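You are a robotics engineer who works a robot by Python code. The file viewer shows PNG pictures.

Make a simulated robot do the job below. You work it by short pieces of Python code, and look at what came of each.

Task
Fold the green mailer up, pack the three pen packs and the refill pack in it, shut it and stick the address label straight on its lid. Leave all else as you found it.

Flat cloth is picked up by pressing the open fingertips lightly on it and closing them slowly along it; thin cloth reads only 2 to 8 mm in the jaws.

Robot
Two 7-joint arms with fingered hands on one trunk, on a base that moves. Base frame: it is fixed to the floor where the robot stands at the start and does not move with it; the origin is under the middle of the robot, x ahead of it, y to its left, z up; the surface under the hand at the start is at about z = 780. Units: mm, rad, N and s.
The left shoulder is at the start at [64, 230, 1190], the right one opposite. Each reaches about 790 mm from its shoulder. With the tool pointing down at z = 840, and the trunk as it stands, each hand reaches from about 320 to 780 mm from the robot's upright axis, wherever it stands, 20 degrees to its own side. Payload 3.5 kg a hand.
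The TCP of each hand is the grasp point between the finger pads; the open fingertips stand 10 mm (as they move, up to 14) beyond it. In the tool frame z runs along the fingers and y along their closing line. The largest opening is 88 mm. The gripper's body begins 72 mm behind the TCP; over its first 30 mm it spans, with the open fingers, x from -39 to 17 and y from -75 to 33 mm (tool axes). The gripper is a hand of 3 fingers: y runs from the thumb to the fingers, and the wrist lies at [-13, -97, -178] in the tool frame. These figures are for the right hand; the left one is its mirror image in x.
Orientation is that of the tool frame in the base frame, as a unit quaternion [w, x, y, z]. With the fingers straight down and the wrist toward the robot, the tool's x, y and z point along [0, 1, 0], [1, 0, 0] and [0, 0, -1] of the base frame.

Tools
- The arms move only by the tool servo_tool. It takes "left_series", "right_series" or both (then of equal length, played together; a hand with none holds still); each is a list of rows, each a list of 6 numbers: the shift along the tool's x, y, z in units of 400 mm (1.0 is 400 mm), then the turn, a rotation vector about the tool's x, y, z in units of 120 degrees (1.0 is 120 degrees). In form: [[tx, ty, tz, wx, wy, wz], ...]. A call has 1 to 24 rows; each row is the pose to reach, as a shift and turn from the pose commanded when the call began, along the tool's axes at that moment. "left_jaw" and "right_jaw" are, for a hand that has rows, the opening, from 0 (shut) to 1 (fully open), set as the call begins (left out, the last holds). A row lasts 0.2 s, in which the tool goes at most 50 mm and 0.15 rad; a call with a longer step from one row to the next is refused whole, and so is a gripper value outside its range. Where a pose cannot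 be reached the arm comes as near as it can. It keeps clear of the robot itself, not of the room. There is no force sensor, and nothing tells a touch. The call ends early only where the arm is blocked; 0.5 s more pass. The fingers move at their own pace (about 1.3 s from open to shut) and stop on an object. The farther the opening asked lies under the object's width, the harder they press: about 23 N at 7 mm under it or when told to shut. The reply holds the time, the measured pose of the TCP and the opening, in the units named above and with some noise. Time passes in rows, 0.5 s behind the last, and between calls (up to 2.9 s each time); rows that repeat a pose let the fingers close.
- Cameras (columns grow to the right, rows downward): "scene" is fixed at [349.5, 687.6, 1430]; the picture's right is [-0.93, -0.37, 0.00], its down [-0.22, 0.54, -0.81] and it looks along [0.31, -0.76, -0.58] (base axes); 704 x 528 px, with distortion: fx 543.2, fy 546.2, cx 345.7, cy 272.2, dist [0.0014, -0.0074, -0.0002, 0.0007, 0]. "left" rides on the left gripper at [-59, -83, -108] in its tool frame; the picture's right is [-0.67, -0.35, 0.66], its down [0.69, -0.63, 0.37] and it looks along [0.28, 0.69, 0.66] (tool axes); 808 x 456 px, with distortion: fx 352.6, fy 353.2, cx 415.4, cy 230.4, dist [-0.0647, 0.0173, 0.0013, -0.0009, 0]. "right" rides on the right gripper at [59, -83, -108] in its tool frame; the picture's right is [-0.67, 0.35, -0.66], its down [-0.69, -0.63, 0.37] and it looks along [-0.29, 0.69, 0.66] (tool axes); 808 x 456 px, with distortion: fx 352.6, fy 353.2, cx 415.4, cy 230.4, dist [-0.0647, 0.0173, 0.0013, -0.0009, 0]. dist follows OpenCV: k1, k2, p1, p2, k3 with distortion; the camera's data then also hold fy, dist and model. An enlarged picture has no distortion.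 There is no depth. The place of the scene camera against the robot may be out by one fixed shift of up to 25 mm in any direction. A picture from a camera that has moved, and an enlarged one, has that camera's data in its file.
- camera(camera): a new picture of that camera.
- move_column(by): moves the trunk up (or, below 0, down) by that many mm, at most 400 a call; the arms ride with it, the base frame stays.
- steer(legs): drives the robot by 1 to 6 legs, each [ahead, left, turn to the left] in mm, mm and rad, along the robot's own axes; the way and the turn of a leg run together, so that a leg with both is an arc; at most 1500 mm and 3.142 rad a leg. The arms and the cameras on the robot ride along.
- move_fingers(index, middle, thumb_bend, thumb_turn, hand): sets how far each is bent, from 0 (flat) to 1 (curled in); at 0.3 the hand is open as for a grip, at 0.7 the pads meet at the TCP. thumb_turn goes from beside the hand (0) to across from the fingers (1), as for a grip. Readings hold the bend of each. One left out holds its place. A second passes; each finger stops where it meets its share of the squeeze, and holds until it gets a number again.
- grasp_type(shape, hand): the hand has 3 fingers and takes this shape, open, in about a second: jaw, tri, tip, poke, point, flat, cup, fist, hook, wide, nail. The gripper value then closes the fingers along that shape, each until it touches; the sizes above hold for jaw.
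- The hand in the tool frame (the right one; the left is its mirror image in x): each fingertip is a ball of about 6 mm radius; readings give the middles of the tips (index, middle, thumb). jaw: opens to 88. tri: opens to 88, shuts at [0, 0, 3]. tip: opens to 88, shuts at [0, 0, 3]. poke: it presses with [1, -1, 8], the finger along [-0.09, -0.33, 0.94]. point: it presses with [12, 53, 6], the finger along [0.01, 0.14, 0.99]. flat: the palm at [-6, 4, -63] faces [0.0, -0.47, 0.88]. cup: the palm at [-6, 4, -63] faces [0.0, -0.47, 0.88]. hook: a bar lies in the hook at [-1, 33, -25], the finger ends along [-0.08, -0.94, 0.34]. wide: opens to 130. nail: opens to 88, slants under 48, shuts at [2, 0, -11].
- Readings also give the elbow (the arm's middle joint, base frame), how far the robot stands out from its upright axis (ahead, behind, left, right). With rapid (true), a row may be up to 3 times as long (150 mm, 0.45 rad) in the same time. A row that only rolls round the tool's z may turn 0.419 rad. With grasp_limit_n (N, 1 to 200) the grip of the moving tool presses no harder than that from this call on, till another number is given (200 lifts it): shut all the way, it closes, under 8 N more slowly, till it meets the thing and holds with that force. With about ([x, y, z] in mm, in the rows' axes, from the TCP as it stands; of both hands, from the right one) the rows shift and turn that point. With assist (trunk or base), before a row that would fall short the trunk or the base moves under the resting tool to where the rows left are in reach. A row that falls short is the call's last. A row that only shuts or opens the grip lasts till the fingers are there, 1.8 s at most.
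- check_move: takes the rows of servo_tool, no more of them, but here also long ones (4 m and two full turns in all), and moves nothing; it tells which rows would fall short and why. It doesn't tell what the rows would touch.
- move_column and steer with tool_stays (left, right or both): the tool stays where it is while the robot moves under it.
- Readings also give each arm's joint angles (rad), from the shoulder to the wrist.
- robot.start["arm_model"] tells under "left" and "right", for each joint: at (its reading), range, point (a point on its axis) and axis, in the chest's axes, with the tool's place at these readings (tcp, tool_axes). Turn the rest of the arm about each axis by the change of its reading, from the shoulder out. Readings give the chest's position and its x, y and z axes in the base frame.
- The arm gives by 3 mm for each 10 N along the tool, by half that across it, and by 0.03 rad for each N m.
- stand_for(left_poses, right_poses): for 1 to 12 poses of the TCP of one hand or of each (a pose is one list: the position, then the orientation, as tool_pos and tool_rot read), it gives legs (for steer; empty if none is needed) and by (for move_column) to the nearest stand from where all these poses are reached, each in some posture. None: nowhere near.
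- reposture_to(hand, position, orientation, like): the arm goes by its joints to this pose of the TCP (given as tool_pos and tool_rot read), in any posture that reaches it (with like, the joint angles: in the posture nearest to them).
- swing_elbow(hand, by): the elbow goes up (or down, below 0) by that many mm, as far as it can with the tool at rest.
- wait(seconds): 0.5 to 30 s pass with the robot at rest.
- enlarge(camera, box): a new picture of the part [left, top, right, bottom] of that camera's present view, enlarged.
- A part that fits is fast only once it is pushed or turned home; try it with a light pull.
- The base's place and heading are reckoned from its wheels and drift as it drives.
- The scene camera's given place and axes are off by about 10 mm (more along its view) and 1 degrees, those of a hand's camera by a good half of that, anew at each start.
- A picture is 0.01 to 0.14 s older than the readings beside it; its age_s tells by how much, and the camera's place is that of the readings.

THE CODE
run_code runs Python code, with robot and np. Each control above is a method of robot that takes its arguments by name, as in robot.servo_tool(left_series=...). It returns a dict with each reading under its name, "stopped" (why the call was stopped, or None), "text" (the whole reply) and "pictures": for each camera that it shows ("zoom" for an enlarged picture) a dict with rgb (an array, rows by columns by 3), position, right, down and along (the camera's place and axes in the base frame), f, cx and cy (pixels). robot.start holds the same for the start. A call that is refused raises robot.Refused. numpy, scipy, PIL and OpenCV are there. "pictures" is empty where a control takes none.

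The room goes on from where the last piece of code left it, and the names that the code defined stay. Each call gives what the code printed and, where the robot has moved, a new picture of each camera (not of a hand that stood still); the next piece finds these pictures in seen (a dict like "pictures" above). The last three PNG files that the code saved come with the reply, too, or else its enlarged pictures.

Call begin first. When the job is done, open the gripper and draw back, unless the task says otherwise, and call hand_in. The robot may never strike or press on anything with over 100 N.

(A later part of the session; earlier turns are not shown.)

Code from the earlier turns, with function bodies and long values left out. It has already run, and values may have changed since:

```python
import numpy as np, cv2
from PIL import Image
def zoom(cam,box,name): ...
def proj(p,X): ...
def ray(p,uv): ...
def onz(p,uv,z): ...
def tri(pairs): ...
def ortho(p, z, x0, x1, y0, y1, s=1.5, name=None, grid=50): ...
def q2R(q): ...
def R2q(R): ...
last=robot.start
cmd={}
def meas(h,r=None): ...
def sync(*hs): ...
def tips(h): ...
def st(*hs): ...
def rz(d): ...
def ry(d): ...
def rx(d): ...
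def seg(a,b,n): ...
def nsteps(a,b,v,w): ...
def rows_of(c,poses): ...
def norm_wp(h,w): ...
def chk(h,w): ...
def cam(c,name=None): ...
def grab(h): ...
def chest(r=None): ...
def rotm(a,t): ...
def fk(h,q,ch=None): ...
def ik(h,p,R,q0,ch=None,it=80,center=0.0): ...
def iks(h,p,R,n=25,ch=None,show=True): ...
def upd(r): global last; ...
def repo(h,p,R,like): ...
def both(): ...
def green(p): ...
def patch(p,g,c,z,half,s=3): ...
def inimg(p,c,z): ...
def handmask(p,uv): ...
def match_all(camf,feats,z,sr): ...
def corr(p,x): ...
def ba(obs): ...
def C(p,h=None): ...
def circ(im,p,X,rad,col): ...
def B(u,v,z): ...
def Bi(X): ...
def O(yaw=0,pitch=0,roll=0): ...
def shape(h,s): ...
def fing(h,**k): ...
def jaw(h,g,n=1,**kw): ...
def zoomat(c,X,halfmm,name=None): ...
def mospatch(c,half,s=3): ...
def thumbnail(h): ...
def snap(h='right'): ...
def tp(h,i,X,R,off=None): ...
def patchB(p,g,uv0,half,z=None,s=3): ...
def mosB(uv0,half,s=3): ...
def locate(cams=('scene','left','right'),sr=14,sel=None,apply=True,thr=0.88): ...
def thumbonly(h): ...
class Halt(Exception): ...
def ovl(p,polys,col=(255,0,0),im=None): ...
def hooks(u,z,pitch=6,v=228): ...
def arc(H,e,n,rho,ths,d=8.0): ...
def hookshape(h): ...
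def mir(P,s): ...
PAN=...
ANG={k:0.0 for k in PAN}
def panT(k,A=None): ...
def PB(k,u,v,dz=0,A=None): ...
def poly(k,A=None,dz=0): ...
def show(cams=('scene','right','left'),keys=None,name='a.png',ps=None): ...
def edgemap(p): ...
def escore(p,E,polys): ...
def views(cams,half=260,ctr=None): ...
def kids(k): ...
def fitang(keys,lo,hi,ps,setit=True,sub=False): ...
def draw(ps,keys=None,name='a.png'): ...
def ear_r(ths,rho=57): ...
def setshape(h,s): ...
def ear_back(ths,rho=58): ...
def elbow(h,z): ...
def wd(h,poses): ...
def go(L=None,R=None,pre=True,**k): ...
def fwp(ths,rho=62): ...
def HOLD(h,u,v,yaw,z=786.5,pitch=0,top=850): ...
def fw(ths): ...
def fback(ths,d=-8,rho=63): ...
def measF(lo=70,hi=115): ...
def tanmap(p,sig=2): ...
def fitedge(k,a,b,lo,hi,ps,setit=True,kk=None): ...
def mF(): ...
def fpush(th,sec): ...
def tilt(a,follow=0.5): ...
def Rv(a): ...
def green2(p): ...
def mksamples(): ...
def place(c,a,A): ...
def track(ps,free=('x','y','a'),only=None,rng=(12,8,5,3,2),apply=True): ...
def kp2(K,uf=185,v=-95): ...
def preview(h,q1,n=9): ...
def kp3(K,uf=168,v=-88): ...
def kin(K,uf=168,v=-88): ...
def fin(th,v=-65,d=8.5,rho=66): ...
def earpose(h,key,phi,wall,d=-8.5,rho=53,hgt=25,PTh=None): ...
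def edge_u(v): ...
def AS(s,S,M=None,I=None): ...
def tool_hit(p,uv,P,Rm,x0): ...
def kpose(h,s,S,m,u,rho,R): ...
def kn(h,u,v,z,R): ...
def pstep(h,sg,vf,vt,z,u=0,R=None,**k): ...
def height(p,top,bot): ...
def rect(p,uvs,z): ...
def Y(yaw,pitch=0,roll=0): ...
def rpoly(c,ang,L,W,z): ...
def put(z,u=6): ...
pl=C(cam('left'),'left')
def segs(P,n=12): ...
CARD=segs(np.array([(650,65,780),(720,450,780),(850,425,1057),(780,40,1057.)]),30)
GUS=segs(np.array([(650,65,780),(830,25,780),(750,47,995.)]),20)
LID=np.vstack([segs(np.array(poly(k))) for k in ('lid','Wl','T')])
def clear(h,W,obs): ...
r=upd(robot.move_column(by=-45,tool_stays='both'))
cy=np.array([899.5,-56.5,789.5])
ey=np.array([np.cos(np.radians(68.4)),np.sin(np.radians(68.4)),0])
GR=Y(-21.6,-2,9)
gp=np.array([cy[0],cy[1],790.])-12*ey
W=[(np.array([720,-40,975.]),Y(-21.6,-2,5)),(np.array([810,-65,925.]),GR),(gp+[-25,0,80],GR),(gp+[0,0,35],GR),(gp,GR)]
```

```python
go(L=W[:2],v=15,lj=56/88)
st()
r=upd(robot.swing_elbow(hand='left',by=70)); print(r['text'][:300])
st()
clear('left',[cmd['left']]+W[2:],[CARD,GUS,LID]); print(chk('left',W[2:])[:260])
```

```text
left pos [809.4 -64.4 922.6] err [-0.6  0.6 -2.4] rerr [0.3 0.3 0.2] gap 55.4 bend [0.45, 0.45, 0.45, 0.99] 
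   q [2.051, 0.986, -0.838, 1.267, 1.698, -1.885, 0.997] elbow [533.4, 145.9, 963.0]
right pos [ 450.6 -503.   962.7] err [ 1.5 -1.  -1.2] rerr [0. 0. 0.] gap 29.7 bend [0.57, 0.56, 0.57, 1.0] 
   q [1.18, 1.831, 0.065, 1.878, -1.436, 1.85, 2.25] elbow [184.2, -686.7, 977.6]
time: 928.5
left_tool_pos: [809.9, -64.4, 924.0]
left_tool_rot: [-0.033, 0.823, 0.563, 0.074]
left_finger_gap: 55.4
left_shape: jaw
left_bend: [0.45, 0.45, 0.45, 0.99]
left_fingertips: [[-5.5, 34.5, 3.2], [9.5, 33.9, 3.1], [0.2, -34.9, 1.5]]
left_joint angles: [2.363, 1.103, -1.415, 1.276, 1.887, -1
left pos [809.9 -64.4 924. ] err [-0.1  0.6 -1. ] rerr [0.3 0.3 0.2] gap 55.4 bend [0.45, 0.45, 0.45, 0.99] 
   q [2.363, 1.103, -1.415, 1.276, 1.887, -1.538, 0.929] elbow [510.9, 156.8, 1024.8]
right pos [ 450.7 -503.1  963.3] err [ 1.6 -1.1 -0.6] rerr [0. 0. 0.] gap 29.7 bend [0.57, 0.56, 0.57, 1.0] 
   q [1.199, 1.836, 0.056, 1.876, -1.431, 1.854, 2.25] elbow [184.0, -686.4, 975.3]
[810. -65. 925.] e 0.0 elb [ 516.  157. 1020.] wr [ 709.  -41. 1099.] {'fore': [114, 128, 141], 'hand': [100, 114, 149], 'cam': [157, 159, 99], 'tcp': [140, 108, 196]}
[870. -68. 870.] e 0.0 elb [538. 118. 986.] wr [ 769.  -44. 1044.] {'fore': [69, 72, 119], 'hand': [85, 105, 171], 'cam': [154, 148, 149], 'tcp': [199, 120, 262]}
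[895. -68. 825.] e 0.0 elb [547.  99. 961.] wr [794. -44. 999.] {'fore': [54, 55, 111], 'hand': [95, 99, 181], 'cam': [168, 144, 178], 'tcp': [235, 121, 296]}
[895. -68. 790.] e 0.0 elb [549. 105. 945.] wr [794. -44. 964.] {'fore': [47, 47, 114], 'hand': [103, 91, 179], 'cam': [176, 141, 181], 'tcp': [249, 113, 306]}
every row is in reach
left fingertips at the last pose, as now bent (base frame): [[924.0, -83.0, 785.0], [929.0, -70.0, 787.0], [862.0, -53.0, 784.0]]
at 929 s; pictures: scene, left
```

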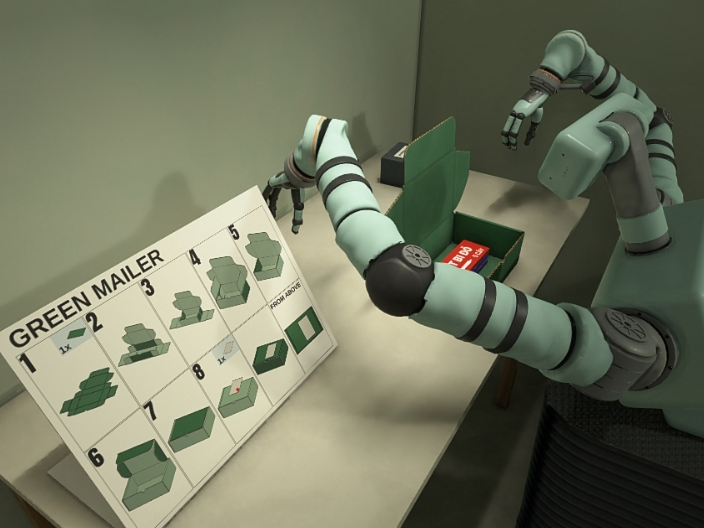

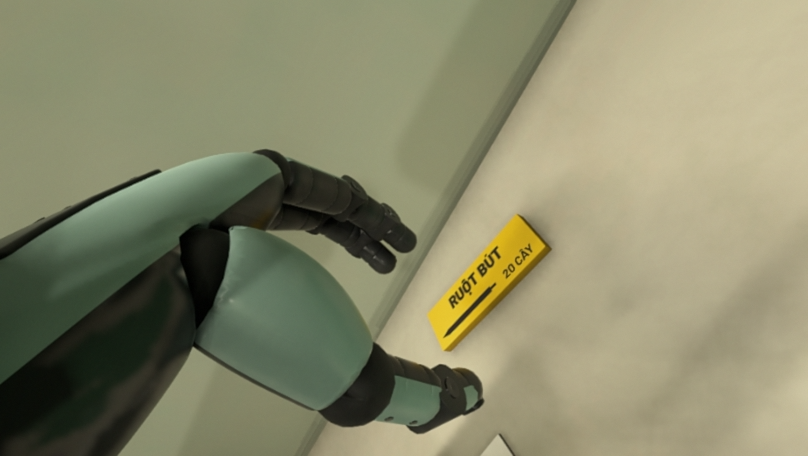

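```python
pl=C(cam('left'),'left')
cy,ay=rect(pl,[(548,247),(445,348),(427,314),(517,213)],789.5)
print('wall foot',onz(pl,(576,0),779.5).round(0),onz(pl,(378,340),779.5).round(0))
r=upd(robot.swing_elbow(hand='left',by=65))
st()
ey=np.array([np.cos(np.radians(ay)),np.sin(np.radians(ay)),0]); GR=Y(ay-90,-2,9); gp=np.array([cy[0],cy[1],790.])-12*ey
W=[(gp+[-25,0,80],GR),(gp+[0,0,35],GR),(gp,GR)]
clear('left',[cmd['left']]+W,[CARD,GUS,LID]); print(chk('left',W)[:260])
```

```text
[[858.0, -106.0], [906.0, 5.0], [943.0, -6.0], [897.0, -121.0]] c [900.8 -57.  789.5] L 121.9 W 39.8 ang 67.5 -19.3
wall foot [ 942. -316.  780.] [1007.   60.  780.]
left pos [810.  -63.9 923.1] err [ 0.   1.1 -1.9] rerr [0.  0.2 0.3] gap 55.4 bend [0.45, 0.45, 0.45, 0.99] 
   q [2.73, 1.049, -2.082, 1.269, 2.14, -1.155, 0.773] elbow [478.0, 138.1, 1086.6]
right pos [ 448.2 -504.   962.6] err [-0.9 -2.  -1.3] rerr [0. 0. 0.] gap 29.7 bend [0.57, 0.56, 0.57, 1.0] 
   q [1.199, 1.838, 0.051, 1.876, -1.428, 1.848, 2.248] elbow [184.9, -682.6, 978.7]
[810. -65. 925.] e 0.0 elb [ 483.  136. 1086.] wr [ 709.  -41. 1099.] {'fore': [116, 140, 148], 'hand': [100, 114, 149], 'cam': [157, 159, 99], 'tcp': [140, 108, 196]}
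[871. -68. 870.] e 0.0 elb [ 520.   98. 1037.] wr [ 770.  -43. 1044.] {'fore': [74, 83, 121], 'hand': [83, 104, 172], 'cam': [153, 147, 150], 'tcp': [200, 121, 263]}
[896. -68. 825.] e 0.0 elb [ 535.   79. 1002.] wr [795. -43. 999.] {'fore': [61, 62, 105], 'hand': [94, 98, 183], 'cam': [167, 143, 178], 'tcp': [236, 122, 297]}
[896. -68. 790.] e 0.0 elb [538.  83. 991.] wr [795. -43. 964.] {'fore': [57, 58, 103], 'hand': [103, 90, 180], 'cam': [175, 139, 181], 'tcp': [251, 114, 307]}
every row is in reach
left fingertips at the last pose, as now bent (base frame): [[925.0, -83.0, 785.0], [930.0, -71.0, 787.0], [863.0, -53.0, 784.0]]
at 930 s; pictures: scene
```

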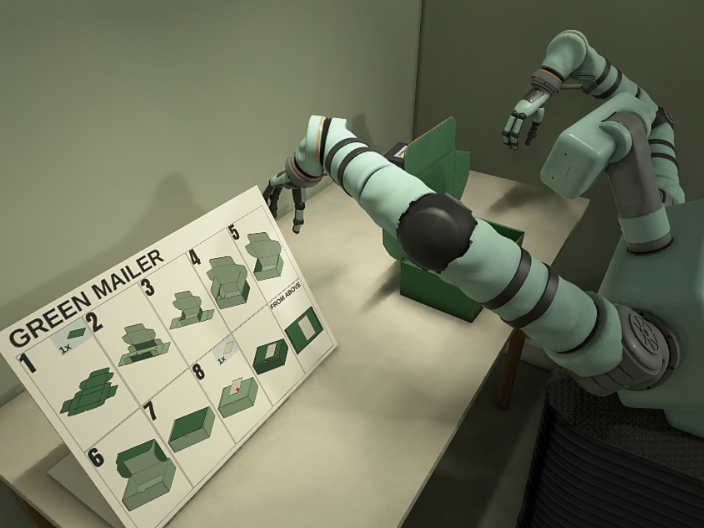

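```python
go(L=W[0],v=12); clear('left',[cmd['left']]+W[1:],[CARD,GUS,LID])
r=upd(robot.swing_elbow(hand='left',by=20))
go(L=W[1],v=10); st(); clear('left',[cmd['left']]+W[2:],[CARD,GUS,LID])
ps=views(['scene','left'],half=180,ctr=np.array([750,0,960.]))
Image.fromarray(ps[0]['rgb']).save('b.png')
Image.fromarray(ovl(ps[1],[rpoly(cy,ay,122,39,789.5)])).save('a.png')
print([np.round([(t-cy)@ey,(t-cy)@np.array([ey[1],-ey[0],0]),t[2]],1) for t in tips('left')])
```

```text
[871. -68. 870.] e 0.0 elb [ 522.  102. 1032.] wr [ 770.  -43. 1044.] {'fore': [73, 81, 122], 'hand': [83, 104, 172], 'cam': [153, 147, 150], 'tcp': [200, 121, 263]}
[896. -68. 825.] e 0.0 elb [537.  84. 999.] wr [795. -43. 999.] {'fore': [59, 60, 107], 'hand': [94, 98, 183], 'cam': [167, 143, 178], 'tcp': [236, 122, 297]}
[896. -68. 790.] e 0.0 elb [541.  88. 988.] wr [795. -43. 964.] {'fore': [55, 56, 105], 'hand': [103, 90, 180], 'cam': [175, 139, 181], 'tcp': [251, 114, 307]}
left pos [895.8 -67.7 822.5] err [-0.4  0.4 -2.5] rerr [0.2 0.4 0. ] gap 55.4 bend [0.45, 0.45, 0.45, 0.99] 
   q [2.417, 0.813, -2.119, 0.815, 2.274, -0.932, 0.428] elbow [527.4, 80.2, 1018.7]
right pos [ 449.6 -501.9  964.1] err [0.5 0.1 0.2] rerr [0. 0. 0.] gap 29.7 bend [0.57, 0.56, 0.57, 1.0] 
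   q [1.175, 1.831, 0.068, 1.88, -1.435, 1.847, 2.251] elbow [181.9, -685.3, 977.9]
[896. -68. 825.] e 0.0 elb [ 533.   75. 1014.] wr [795. -43. 999.] {'fore': [63, 64, 104], 'hand': [94, 98, 183], 'cam': [167, 143, 178], 'tcp': [236, 122, 297]}
[896. -68. 790.] e 0.0 elb [ 537.   77. 1003.] wr [795. -43. 964.] {'fore': [59, 60, 101], 'hand': [103, 90, 180], 'cam': [175, 139, 181], 'tcp': [251, 114, 307]}
[array([-16.7,  34.1, 819.4]), array([ -1.9,  33.4, 821.9]), array([-11.4, -35.4, 820.1])]
at 935 s; pictures: scene, left, b.png, a.png
```

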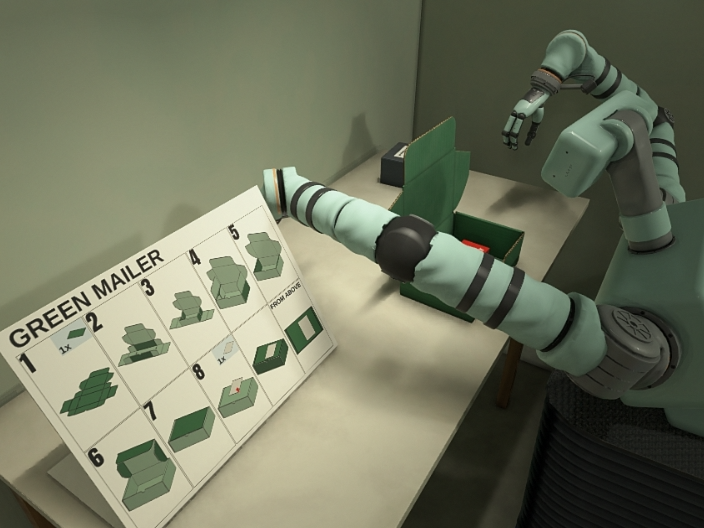

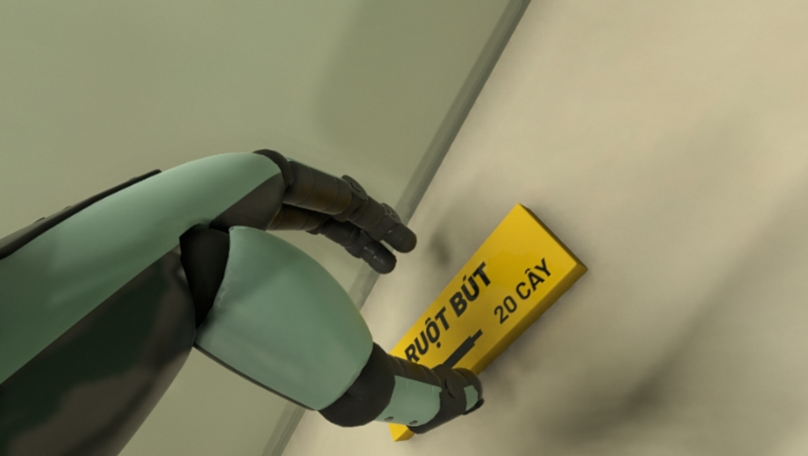

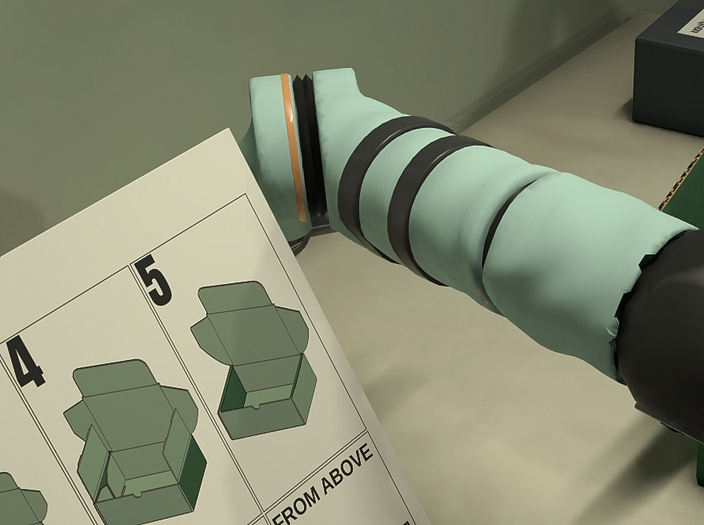

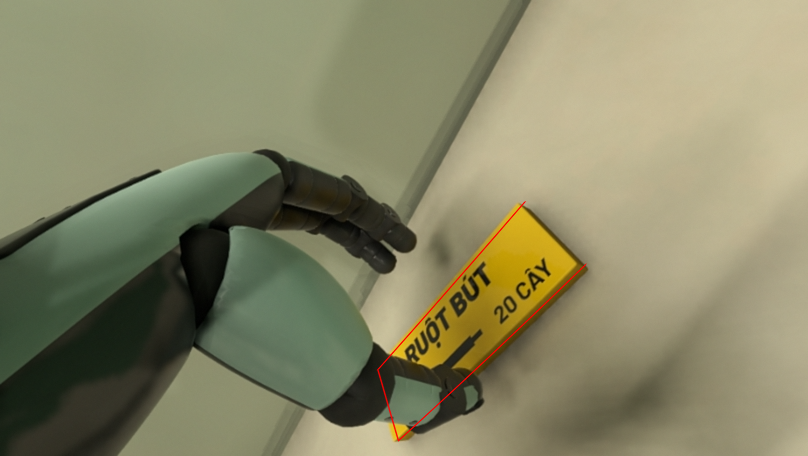

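```python
GR=Y(ay-90,-1,6); gp=np.array([cy[0],cy[1],791.5])-10*ey
clear('left',[(gp,GR)],[CARD,GUS,LID])
go(L=(gp+[0,0,10],GR),v=6); go(L=(gp,GR),v=4)
st(); print([t.round(1) for t in tips('left')])
dz=meas('left')[0][2]-789.3
if dz>0.7: go(L=(gp-[0,0,min(dz,2.5)],GR),v=2); print([t.round(1) for t in tips('left')])
go(L=(None,None),lj=0.3,hold=6,grasp_limit_n=10)
st(); print([t.round(1) for t in tips('left')])
go(L=(gp+[-3,-2,25],GR),v=5)
st()
```

```text
[897. -66. 792.] e 0.0 elb [539.  79. 995.] wr [802. -34. 968.] {'fore': [51, 51, 107], 'hand': [98, 85, 189], 'cam': [170, 134, 184], 'tcp': [250, 113, 308]}
left pos [895.8 -65.3 790.7] err [-1.2  0.9 -0.8] rerr [0.2 0.3 0.1] gap 54.8 bend [0.45, 0.45, 0.45, 0.99] 
   q [2.344, 0.82, -2.079, 0.81, 2.279, -0.895, 0.405] elbow [532.8, 83.5, 1001.2]
right pos [ 449.3 -502.   964.3] err [0.2 0.  0.4] rerr [0. 0. 0.] gap 29.7 bend [0.57, 0.56, 0.57, 1.0] 
   q [1.175, 1.831, 0.066, 1.88, -1.435, 1.845, 2.251] elbow [181.9, -685.3, 977.9]
[array([925.8, -83.2, 787.3]), array([930.9, -69.1, 789. ]), array([863.7, -51.7, 788.9])]
[array([925.9, -83.3, 787.3]), array([931. , -69.3, 788.9]), array([863.8, -51.8, 788.7])]
left pos [897.  -64.4 789.7] err [ 0.   1.8 -0.4] rerr [0.1 0.3 0.1] gap 34.4 bend [0.56, 0.56, 0.54, 1.0] 
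   q [2.34, 0.817, -2.073, 0.798, 2.283, -0.899, 0.398] elbow [535.5, 80.2, 996.4]
right pos [ 449.1 -502.1  964. ] err [ 0.  -0.1  0.1] rerr [0. 0. 0.] gap 29.7 bend [0.57, 0.56, 0.57, 1.0] 
   q [1.176, 1.829, 0.065, 1.88, -1.435, 1.845, 2.25] elbow [181.9, -685.3, 977.9]
[array([915.4, -77. , 786.4]), array([921.2, -64.2, 788.6]), array([873.3, -54.2, 787.4])]
left pos [892.9 -67.5 813.9] err [-1.1  0.7 -2.6] rerr [0.2 0.3 0.1] gap 34.2 bend [0.56, 0.56, 0.54, 1.0] 
   q [2.377, 0.826, -2.054, 0.796, 2.292, -0.96, 0.414] elbow [530.5, 81.8, 1006.5]
right pos [ 449.6 -502.   964. ] err [0.5 0.  0.1] rerr [0. 0. 0.] gap 29.7 bend [0.57, 0.56, 0.57, 1.0] 
   q [1.168, 1.831, 0.073, 1.88, -1.435, 1.847, 2.25] elbow [181.9, -685.3, 977.9]
at 941 s; pictures: scene, left
```

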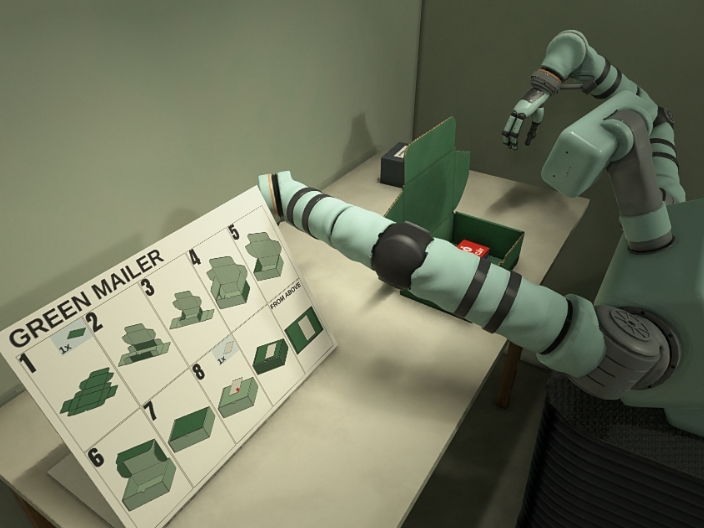

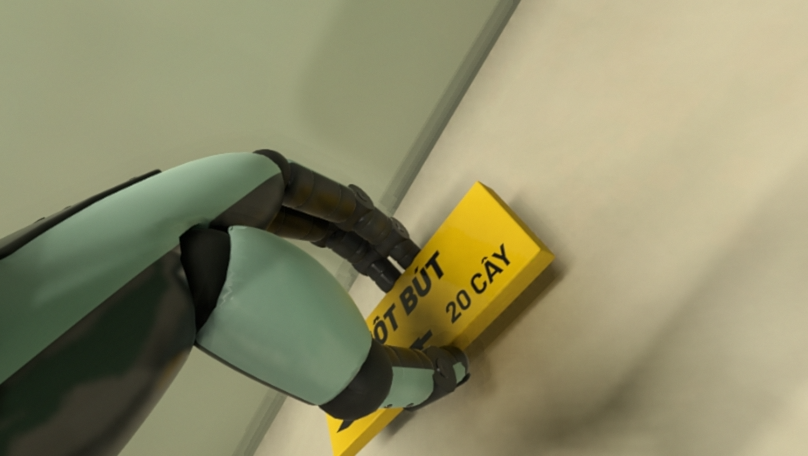

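```python
W=[(np.array([871,-70,870.]),GR),(np.array([810,-75,935.]),GR),(np.array([730,-65,1000.]),GR),(np.array([650,-28,1010.]),GR)]
clear('left',W,[CARD,GUS,LID])
go(L=W,v=12)
st()
r=upd(robot.move_column(by=95,tool_stays='both')); print(r['stopped']); sync()
r=upd(robot.move_column(by=90,tool_stays='both')); print(r['stopped']); sync()
st(); print(last['chest position'])
```

```text
[871. -70. 870.] e 0.0 elb [ 520.   93. 1041.] wr [ 776.  -37. 1046.] {'fore': [68, 80, 126], 'hand': [78, 102, 180], 'cam': [150, 146, 152], 'tcp': [201, 122, 263]}
[810. -75. 935.] e 0.0 elb [ 482.  124. 1096.] wr [ 715.  -42. 1111.] {'fore': [117, 148, 154], 'hand': [102, 123, 157], 'cam': [161, 165, 102], 'tcp': [145, 119, 195]}
[ 730.  -65. 1000.] e 0.1 elb [ 435.  168. 1128.] wr [ 635.  -32. 1176.] {'fore': [200, 228, 164], 'hand': [129, 146, 127], 'cam': [210, 217, 64], 'tcp': [112, 113, 117]}
[ 650.  -28. 1010.] e 0.1 elb [ 411.  238. 1100.] wr [ 555.    5. 1186.] {'fore': [261, 276, 203], 'hand': [167, 171, 121], 'cam': [257, 258, 117], 'tcp': [123, 123, 67]}
left pos [ 650.2  -27.  1010.1] err [0.2 1.  0.1] rerr [0.2 0.3 0.1] gap 33.0 bend [0.56, 0.55, 0.55, 1.0] 
   q [2.684, 1.428, -1.445, 1.772, 2.262, -1.85, 1.271] elbow [435.6, 241.6, 1067.9]
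right pos [ 449.6 -501.9  963.6] err [ 0.5  0.1 -0.3] rerr [0. 0. 0.] gap 29.7 bend [0.57, 0.56, 0.57, 1.0] 
   q [1.192, 1.838, 0.056, 1.876, -1.429, 1.848, 2.248] elbow [182.0, -684.8, 975.4]
None
None
left pos [ 650.9  -29.1 1007.4] err [0. 0. 0.] rerr [0. 0. 0.] gap 32.8 bend [0.56, 0.55, 0.54, 1.0] 
   q [1.895, 1.239, -1.628, 1.805, 1.6, -1.148, 1.189] elbow [393.9, 241.0, 1234.1]
right pos [ 449.4 -503.1  961.6] err [0. 0. 0.] rerr [0. 0. 0.] gap 29.7 bend [0.57, 0.56, 0.57, 1.0] 
   q [0.688, 1.361, -0.3, 1.894, -1.775, 1.452, 2.217] elbow [129.2, -676.2, 1079.4]
[56.2, -138.6, 1123.9]
at 952 s; pictures: scene, left
```

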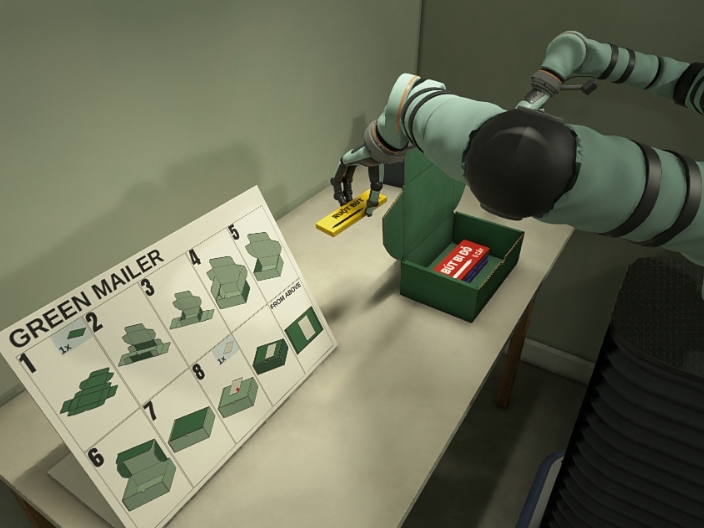

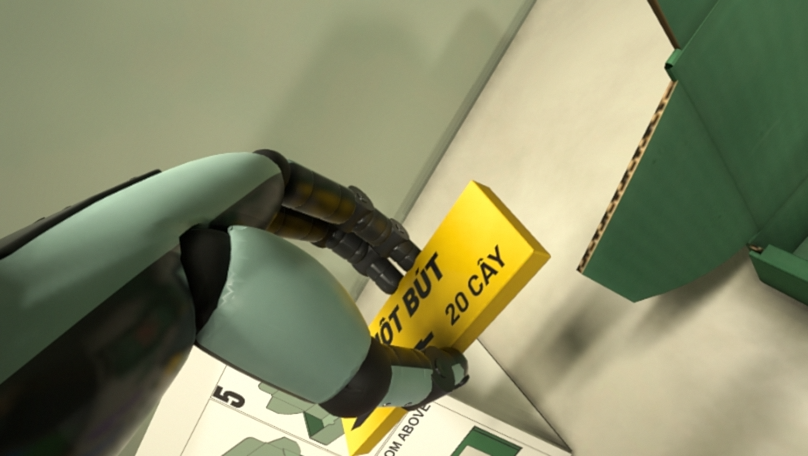

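```python
RP=O(0,-1,6)
W=[(np.array([570,10,1000.]),RP),(B(-5,200,930),RP),(B(0,100,900),RP),(B(6,-10,890),RP)]
go(L=W,v=25)
go(L=(B(6,-10,850),RP),v=12)
pl=C(cam('left'),'left'); Image.fromarray(pl['rgb']).save('b.png')
go(L=(B(6,-10,834.8),RP),v=4); st()
go(L=(None,None),lj=0.62,hold=4)
go(L=(B(2,-10,900),RP),v=12)
go(L=[(B(-15,120,910),O(-10)),(B(-30,260,930),O(-60))],v=30,grasp_limit_n=200)
ps=views(['scene','left','right'],half=250,ctr=B(0,0,900))
track(ps,free=('x','y','a','lid','Wl','Wr','T'))
draw(ps,['base','F','K','lid','Wl','Wr','T'],name='a.png')
```

```text
left pos [ 500.1 -227.3  838. ] err [ 0.3 -0.2  3.2] rerr [ 0.1 -0.1 -0.2] gap 32.7 bend [0.56, 0.56, 0.54, 1.0] 
   q [1.799, 0.49, -1.759, 1.868, 1.335, -1.607, 2.374] elbow [454.1, 41.6, 1151.0]
right pos [ 448.4 -504.   961.4] err [-1.  -0.9 -0.2] rerr [-0.  -0.1  0. ] gap 29.7 bend [0.57, 0.56, 0.57, 1.0] 
   q [0.695, 1.372, -0.29, 1.902, -1.77, 1.459, 2.222] elbow [129.1, -674.5, 1077.4]
track {'x': (494.5, 0.6), 'y': (-214.2, 0.6), 'a': (-12.0, 0.2), 'lid': (-5.1, 0.5), 'Wl': (-3.2, 1.4), 'Wr': (2.5, 1.2), 'T': (0.3, 1.9)} n [117, 73, 89] med 0.48
at 966 s; pictures: scene, left, b.png, a.png
```

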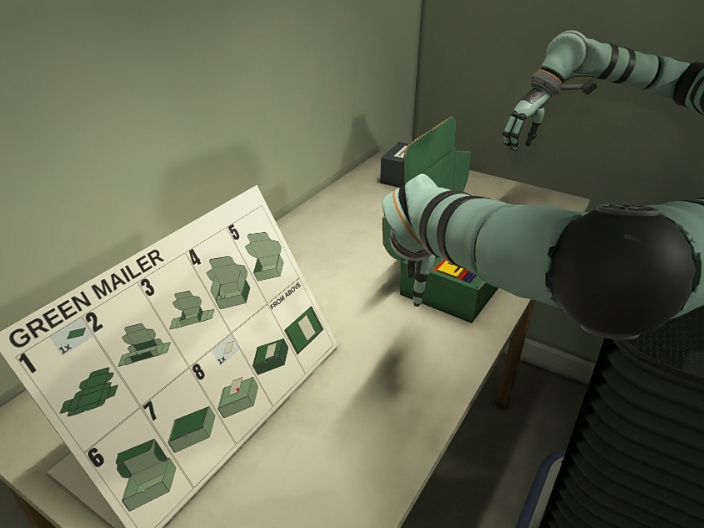

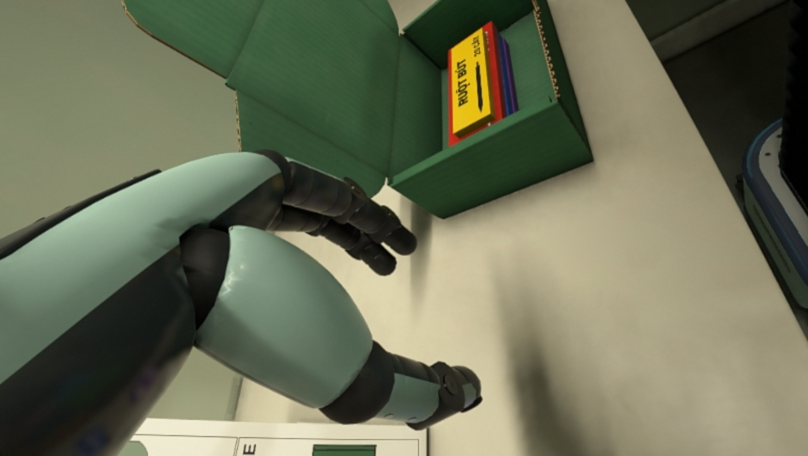

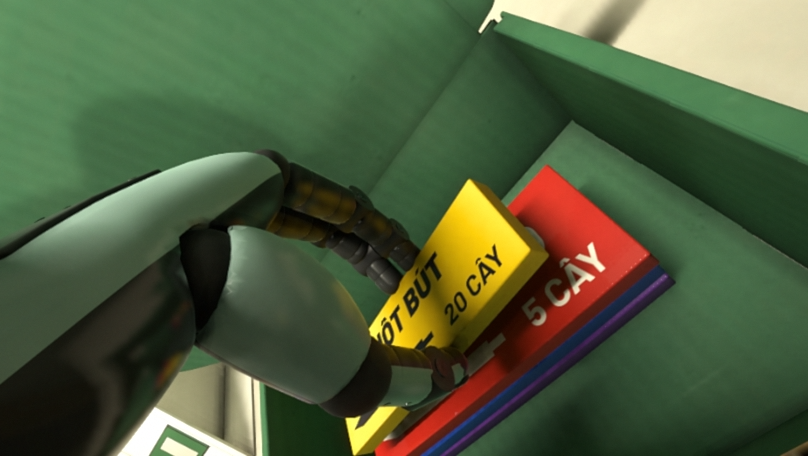

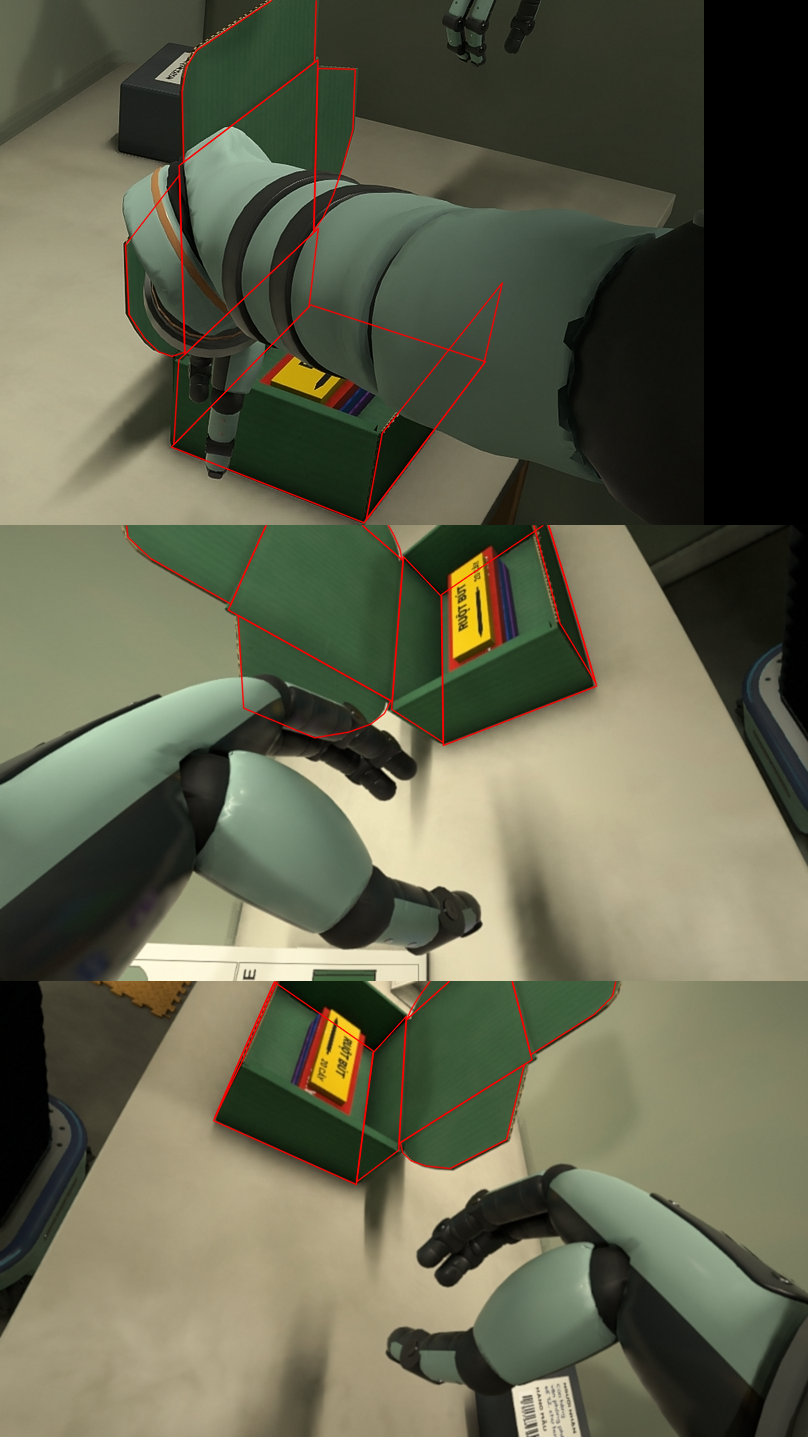

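```python
P,Rm=meas('left'); pl=ps[1]
print(last['left_fingertips'])
for nm,uv,x0 in (('tip',(402,238),-5),('dip',(384,217),-5),('pip',(346,193),-5),('mcp',(262,180),-5),('tIP',(450,395),0),('tMP',(360,385),0)):
    print(nm,np.round(tool_hit(pl,uv,P,Rm,x0),1))
print(PAN['Wl'],PAN['T'],PAN['lid'])
LA=-5.0
def wpose(h,Wd,yaw,g,w=50,s=97,mar=0,roll=10,pitch=-6,lid=None):
    sg=1 if h=='left' else -1; k='Wl' if sg>0 else 'Wr'
    A={**ANG,k:Wd,'lid':LA if lid is None else lid}
    X=B(*PB(k,149.3+s,sg*(105+w),-8-mar,A)); R=O(sg*yaw,pitch,sg*roll)
    return (X-R.apply([0,-g,2]),R)
def lid_d(X,lid=None):
    A={**ANG,'lid':LA if lid is None else lid}; o=B(*PB('lid',200,0,0,A)); n=B(*PB('lid',200,0,1,A))-o; return (X-o)@n
def fing_pts(h,g):
    x=9 if h=='left' else -9
    return [(np.array([x,g,3.]),6.5),(np.array([x,g+5,-16.]),7.5),(np.array([x,0.6*g+23,-40.]),8.5),(np.array([x,22,-76.]),11)]
def wyaw(h,Wd,g,mar=0,**k):
    best=None
    for yaw in np.arange(-130,-50,0.5):
        p,R=wpose(h,Wd,yaw,g,mar=mar,**k); d=[lid_d(p+R.apply(o))-r-1.5 for o,r in fing_pts(h,g)]
        if min(d)<mar: break
        best=(yaw,np.round(d,0))
    return best
g=42
print('approach',wyaw('left',-3,g,mar=5),wyaw('right',2,g,mar=5))
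for Wd in (0,15,30,45,60,70): 
    y,d=wyaw('left',Wd,g); p,R=wpose('left',Wd,y,g); print(Wd,y,d,Bi(p).round(0),Bi(p+R.apply([9,g,3])).round(0))
for h in ('left','right'):
    W=[wpose(h,0,-114,g,mar=5),wpose(h,30,-90,g),wpose(h,60,-73,g),wpose(h,112,-72,20)]
    print(h,wd(h,W),chk(h,W)[:300].replace('\n',' '))
```

```text
[[-4.6, 32.9, 3.1], [9.9, 33.7, 4.6], [0.2, -34.9, 3.0]]
tip [-5.  39.7  6.1]
dip [-5.  51.2 -0.8]
pip [ -5.   54.3 -22.7]
mcp [ -5.   29.9 -63. ]
tIP [  0.  -34.1  -2.8]
tMP [  0.  -33.7 -38.5]
('lid', (0, 105), (0, 1), [(151, 105), (156, 121), (168, 137), (187, 153), (213, 169), (263.6, 169), (286, 105)]) ('lid', (292.6, 0), (1, 0), [(292.6, -99), (341, -99), (355, -93), (361.5, -79), (361.5, 79), (355, 93), (341, 99), (292.6, 99)]) ('K', (149.3, 0), (1, 0), [(149.3, -105), (292.6, -105), (292.6, 105), (149.3, 105)])
approach (np.float64(-116.0), array([ 6., 11., 15.,  8.])) (np.float64(-112.5), array([ 5., 10., 15., 10.]))
0 -107.0 [ 1.  5. 10.  8.] [ 80. 115. 957.] [ 77.  73. 960.]
15 -97.5 [ 0.  5. 10. 13.] [ 74. 114. 959.] [ 78.  71. 962.]
30 -89.0 [ 1.  5. 10. 17.] [ 67. 111. 960.] [ 77.  69. 963.]
45 -80.5 [ 0.  4.  9. 21.] [ 62. 105. 961.] [ 78.  65. 964.]
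60 -74.0 [ 1.  4.  9. 24.] [ 57.  97. 962.] [ 78.  59. 965.]
70 -70.0 [ 0.  3.  9. 25.] [ 55.  90. 962.] [ 78.  54. 965.]
left [506, 443, 402, 386] every row is in reach left fingertips at the last pose, as now bent (base frame): [[550.0, -183.0, 963.0], [565.0, -181.0, 964.0], [547.0, -116.0, 956.0]]
right [497, 435, 396, 382] every row is in reach right fingertips at the last pose, as now bent (base frame): [[525.0, -275.0, 960.0], [537.0, -282.0, 961.0], [509.0, -315.0, 957.0]]
at 966 s; pictures: scene
```

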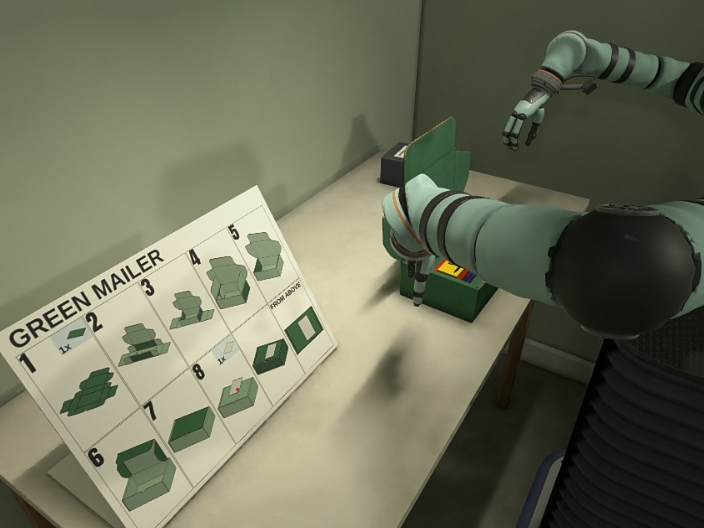

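```python
ANG.update(Wl=-2,Wr=2,T=0,lid=-5)
AL=wpose('left',-2,-116,g,mar=5); AR=wpose('right',2,-114,g,mar=5)
ev=B(0,1,0)-B(0,0,0); eu=B(1,0,0)-B(0,0,0); ez=np.array([0,0,1.])
go(L=[(B(0,240,1005),O(-90)),(AL[0]+ev*70+ez*48,AL[1])],R=[(B(10,-250,1005),O(90)),(AR[0]-ev*70+ez*48,AR[1])],lj=(2*g-12)/88,rj=(2*g-12)/88,v=20)
st()
print([round(lid_d(t),1) for t in tips('left')],[round(lid_d(t),1) for t in tips('right')])
ps=views(['scene','left','right'],half=250,ctr=B(50,0,950))
draw(ps,['lid','Wl','Wr','T'],name='a.png')
```

```text
left pos [ 612.   -47.8 1009.1] err [-0.8  0.1  4.3] rerr [ 0.  -0.1  0.2] gap 73.6 bend [0.38, 0.37, 0.37, 0.99] 
   q [1.525, 1.045, -1.066, 1.246, 2.869, -1.815, -0.99] elbow [425.6, 213.3, 1138.9]
right pos [ 530.3 -413.3 1003.3] err [-2.4  0.8 -1.8] rerr [-0.2 -0.1 -0.2] gap 71.5 bend [0.38, 0.38, 0.37, 0.98] 
   q [1.271, 1.03, -0.667, 1.424, -1.682, 1.871, 1.23] elbow [268.9, -609.8, 1086.6]
[np.float64(32.5), np.float64(18.9), np.float64(-9.0)] [np.float64(34.3), np.float64(21.6), np.float64(-4.6)]
at 969 s; pictures: scene, right, left, a.png
```

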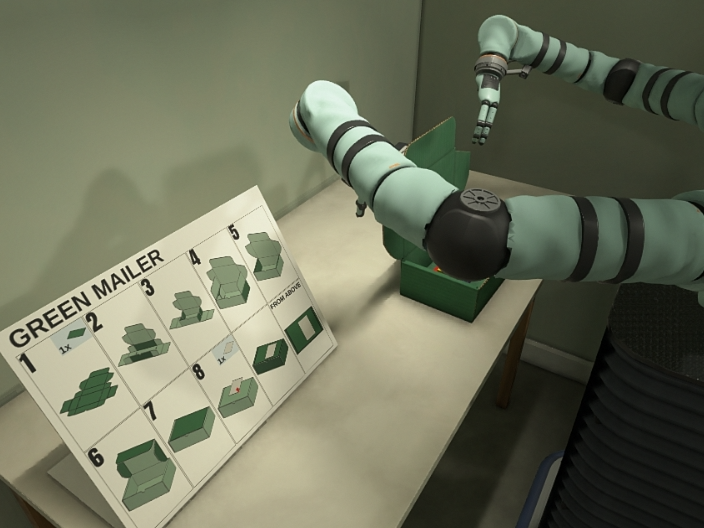

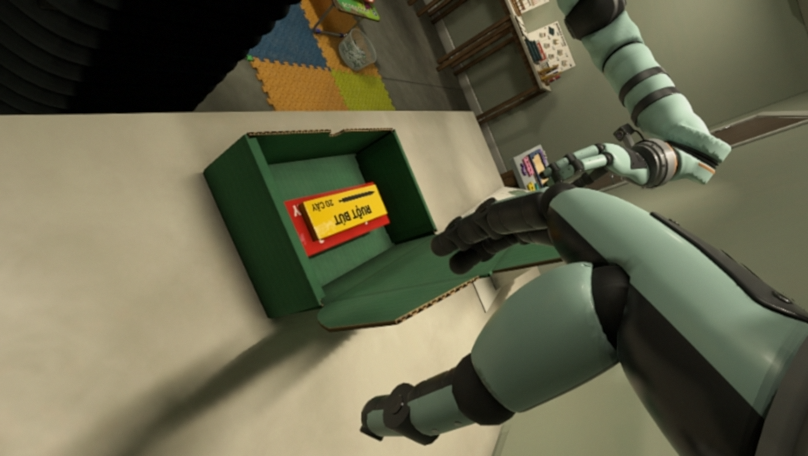

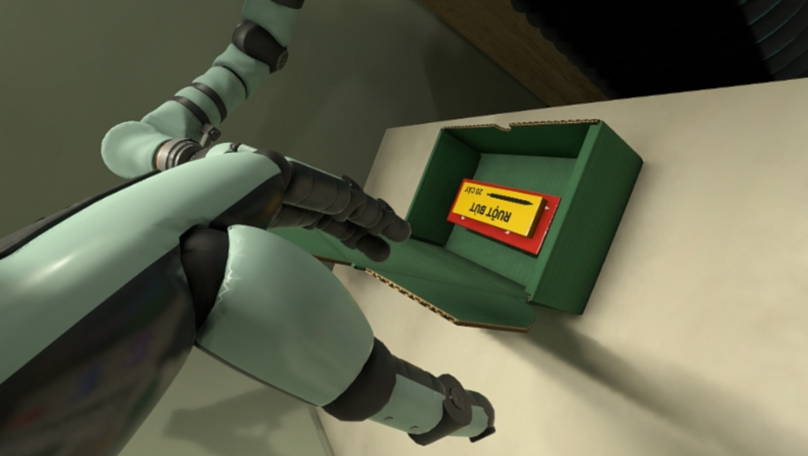

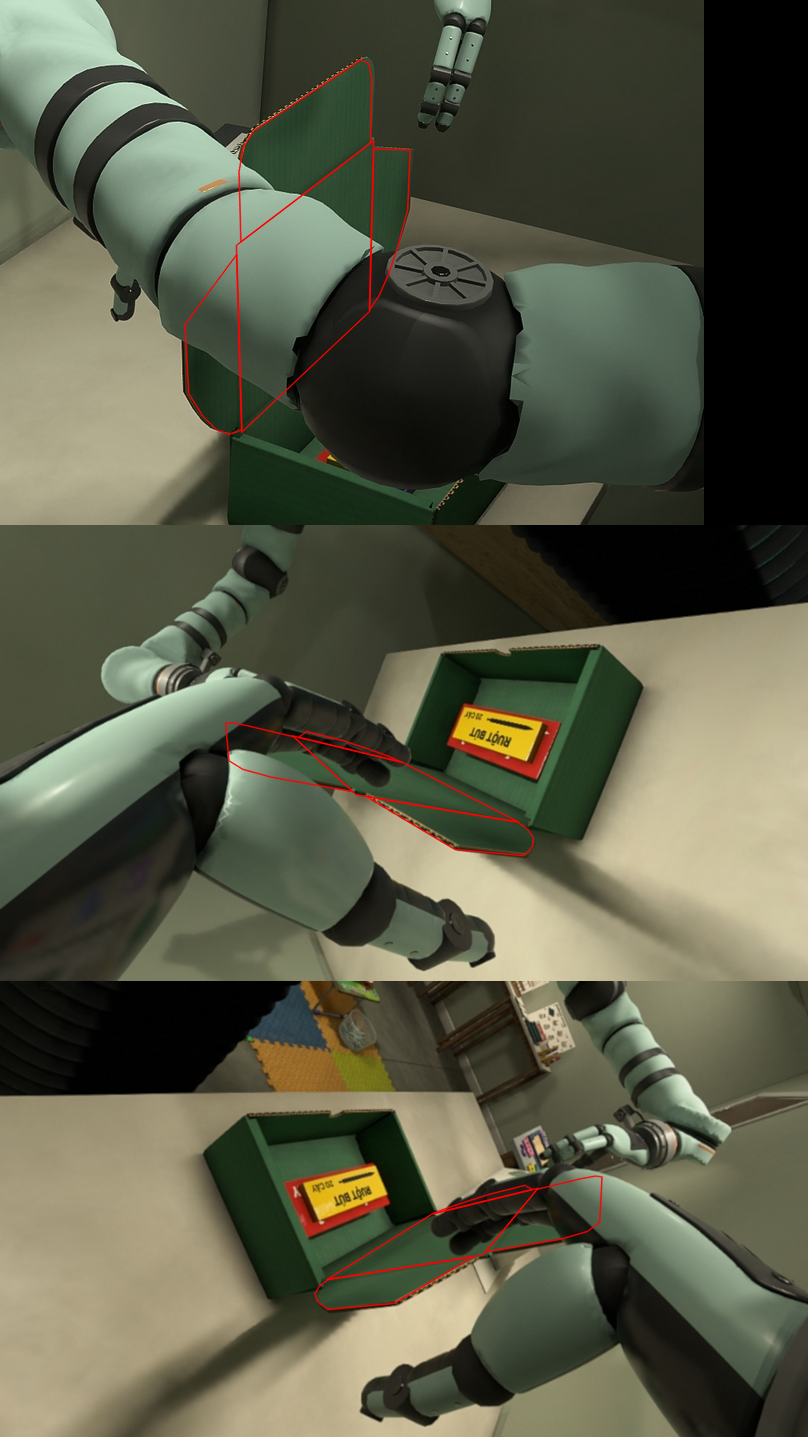

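```python
OFR=eu*3.0; OFL=-ez*2
go(L=[(AL[0]+ev*60+ez*40+eu*3,AL[1]),(AL[0]+OFL,AL[1])],R=[(AR[0]-ev*60+ez*40+eu*3+OFR,AR[1]),(AR[0]+OFR,AR[1])],v=8)
st()
print([round(lid_d(t),1) for t in tips('left')],[round(lid_d(t),1) for t in tips('right')])
ps=views(['scene','left','right'],half=250,ctr=B(50,0,950))
draw(ps,['lid','Wl','Wr','T'],name='a.png')
```

```text
left pos [ 598.5 -113.7  956.6] err [0.3 2.7 1.8] rerr [ 0.  -0.1  0.2] gap 72.7 bend [0.38, 0.37, 0.38, 0.98] 
   q [1.381, 0.857, -0.904, 1.3, 2.599, -1.714, -0.908] elbow [440.7, 181.0, 1083.4]
right pos [ 550.9 -345.9  956.1] err [ 0.7  0.4 -1. ] rerr [-0.3 -0.1 -0.2] gap 71.5 bend [0.38, 0.38, 0.37, 0.98] 
   q [1.251, 0.859, -0.714, 1.428, -1.749, 1.719, 1.363] elbow [295.6, -578.0, 1055.3]
[np.float64(26.9), np.float64(13.4), np.float64(-13.8)] [np.float64(23.7), np.float64(11.0), np.float64(-15.2)]
at 972 s; pictures: scene, right, left, a.png
```

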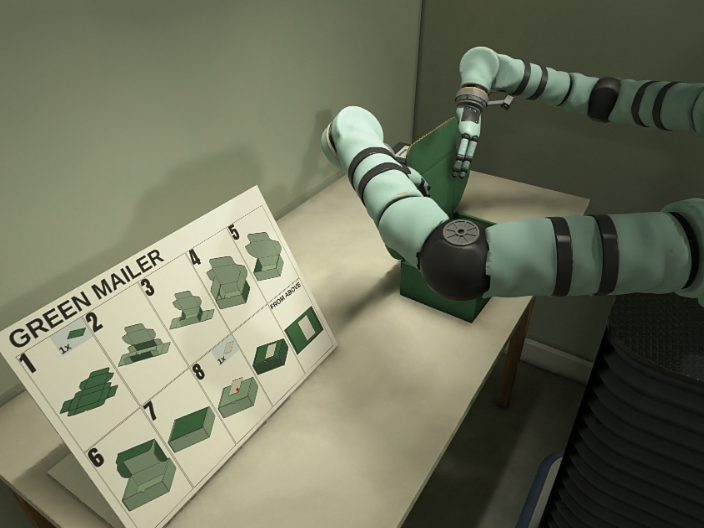

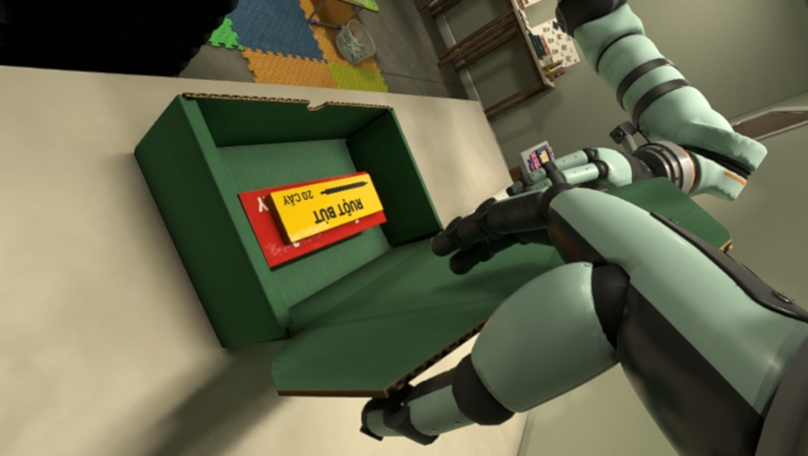

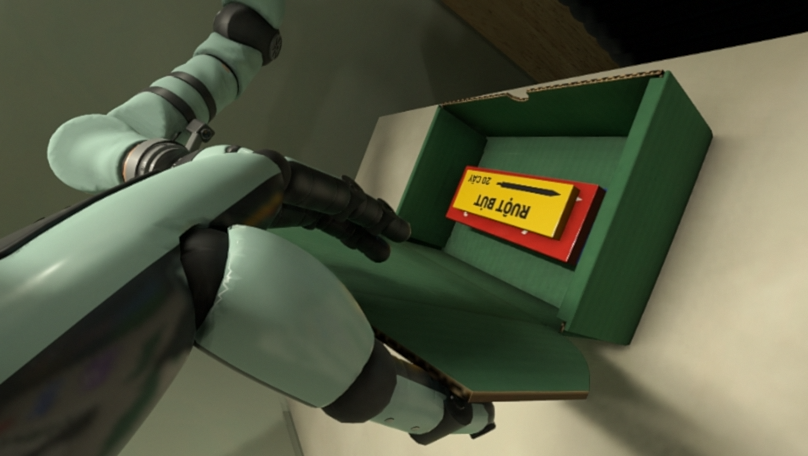

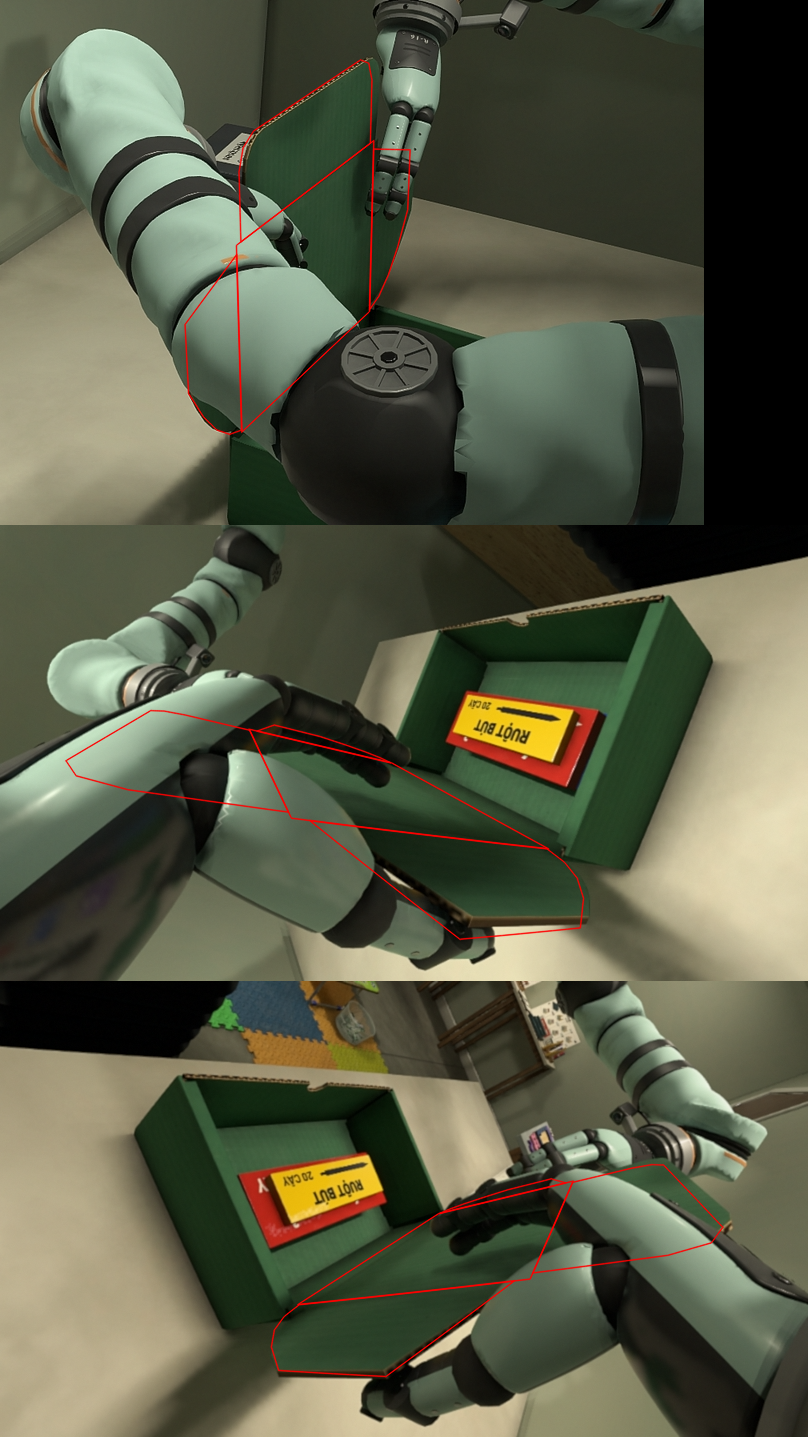

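```python
OFR=eu*1.5; OFL=-ez*1-ev*1.5
def wboth(Wd,g,yaw=None,**k):
    y=wyaw('left',Wd,g,**k)[0] if yaw is None else yaw
    a=wpose('left',Wd,y,g,**k); b=wpose('right',Wd,y,g,**k)
    return (a[0]+OFL,a[1]),(b[0]+OFR,b[1])
for seg in ((0,10,20,30),(38,46,53,60)):
    Ws=[wboth(x,g) for x in seg]
    go(L=[w[0] for w in Ws],R=[w[1] for w in Ws],v=1.5,w=0.02)
    print([round(lid_d(t),1) for t in tips('left')],[round(lid_d(t),1) for t in tips('right')])
st(); ANG.update(Wl=62,Wr=62)
ps=views(['scene','left','right'],half=250,ctr=B(50,0,950))
track(ps[1:],free=('x','y','a','lid','Wl','Wr'),apply=False)
draw(ps,['base','F','lid','Wl','Wr','T'],name='a.png')
```

```text
Traceback (most recent call last):
  File "code145", line 8, in <module>
    go(L=[w[0] for w in Ws],R=[w[1] for w in Ws],v=1.5,w=0.02)
    ~~^^^^^^^^^^^^^^^^^^^^^^^^^^^^^^^^^^^^^^^^^^^^^^^^^^^^^^^^
  File "code45", line 16, in go
    if not _go0(L=L,R=R,**k): raise Halt('move stopped')
           ~~~~^^^^^^^^^^^^^
  File "code7", line 29, in go
    for h in W: ser[h]+=seg(prev[h],W[h][i],n); prev[h]=W[h][i]
                        ~~~^^^^^^^^^^^^^^^^^^^
TypeError: 'tuple' object is not callable
at 972 s; pictures: scene
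```

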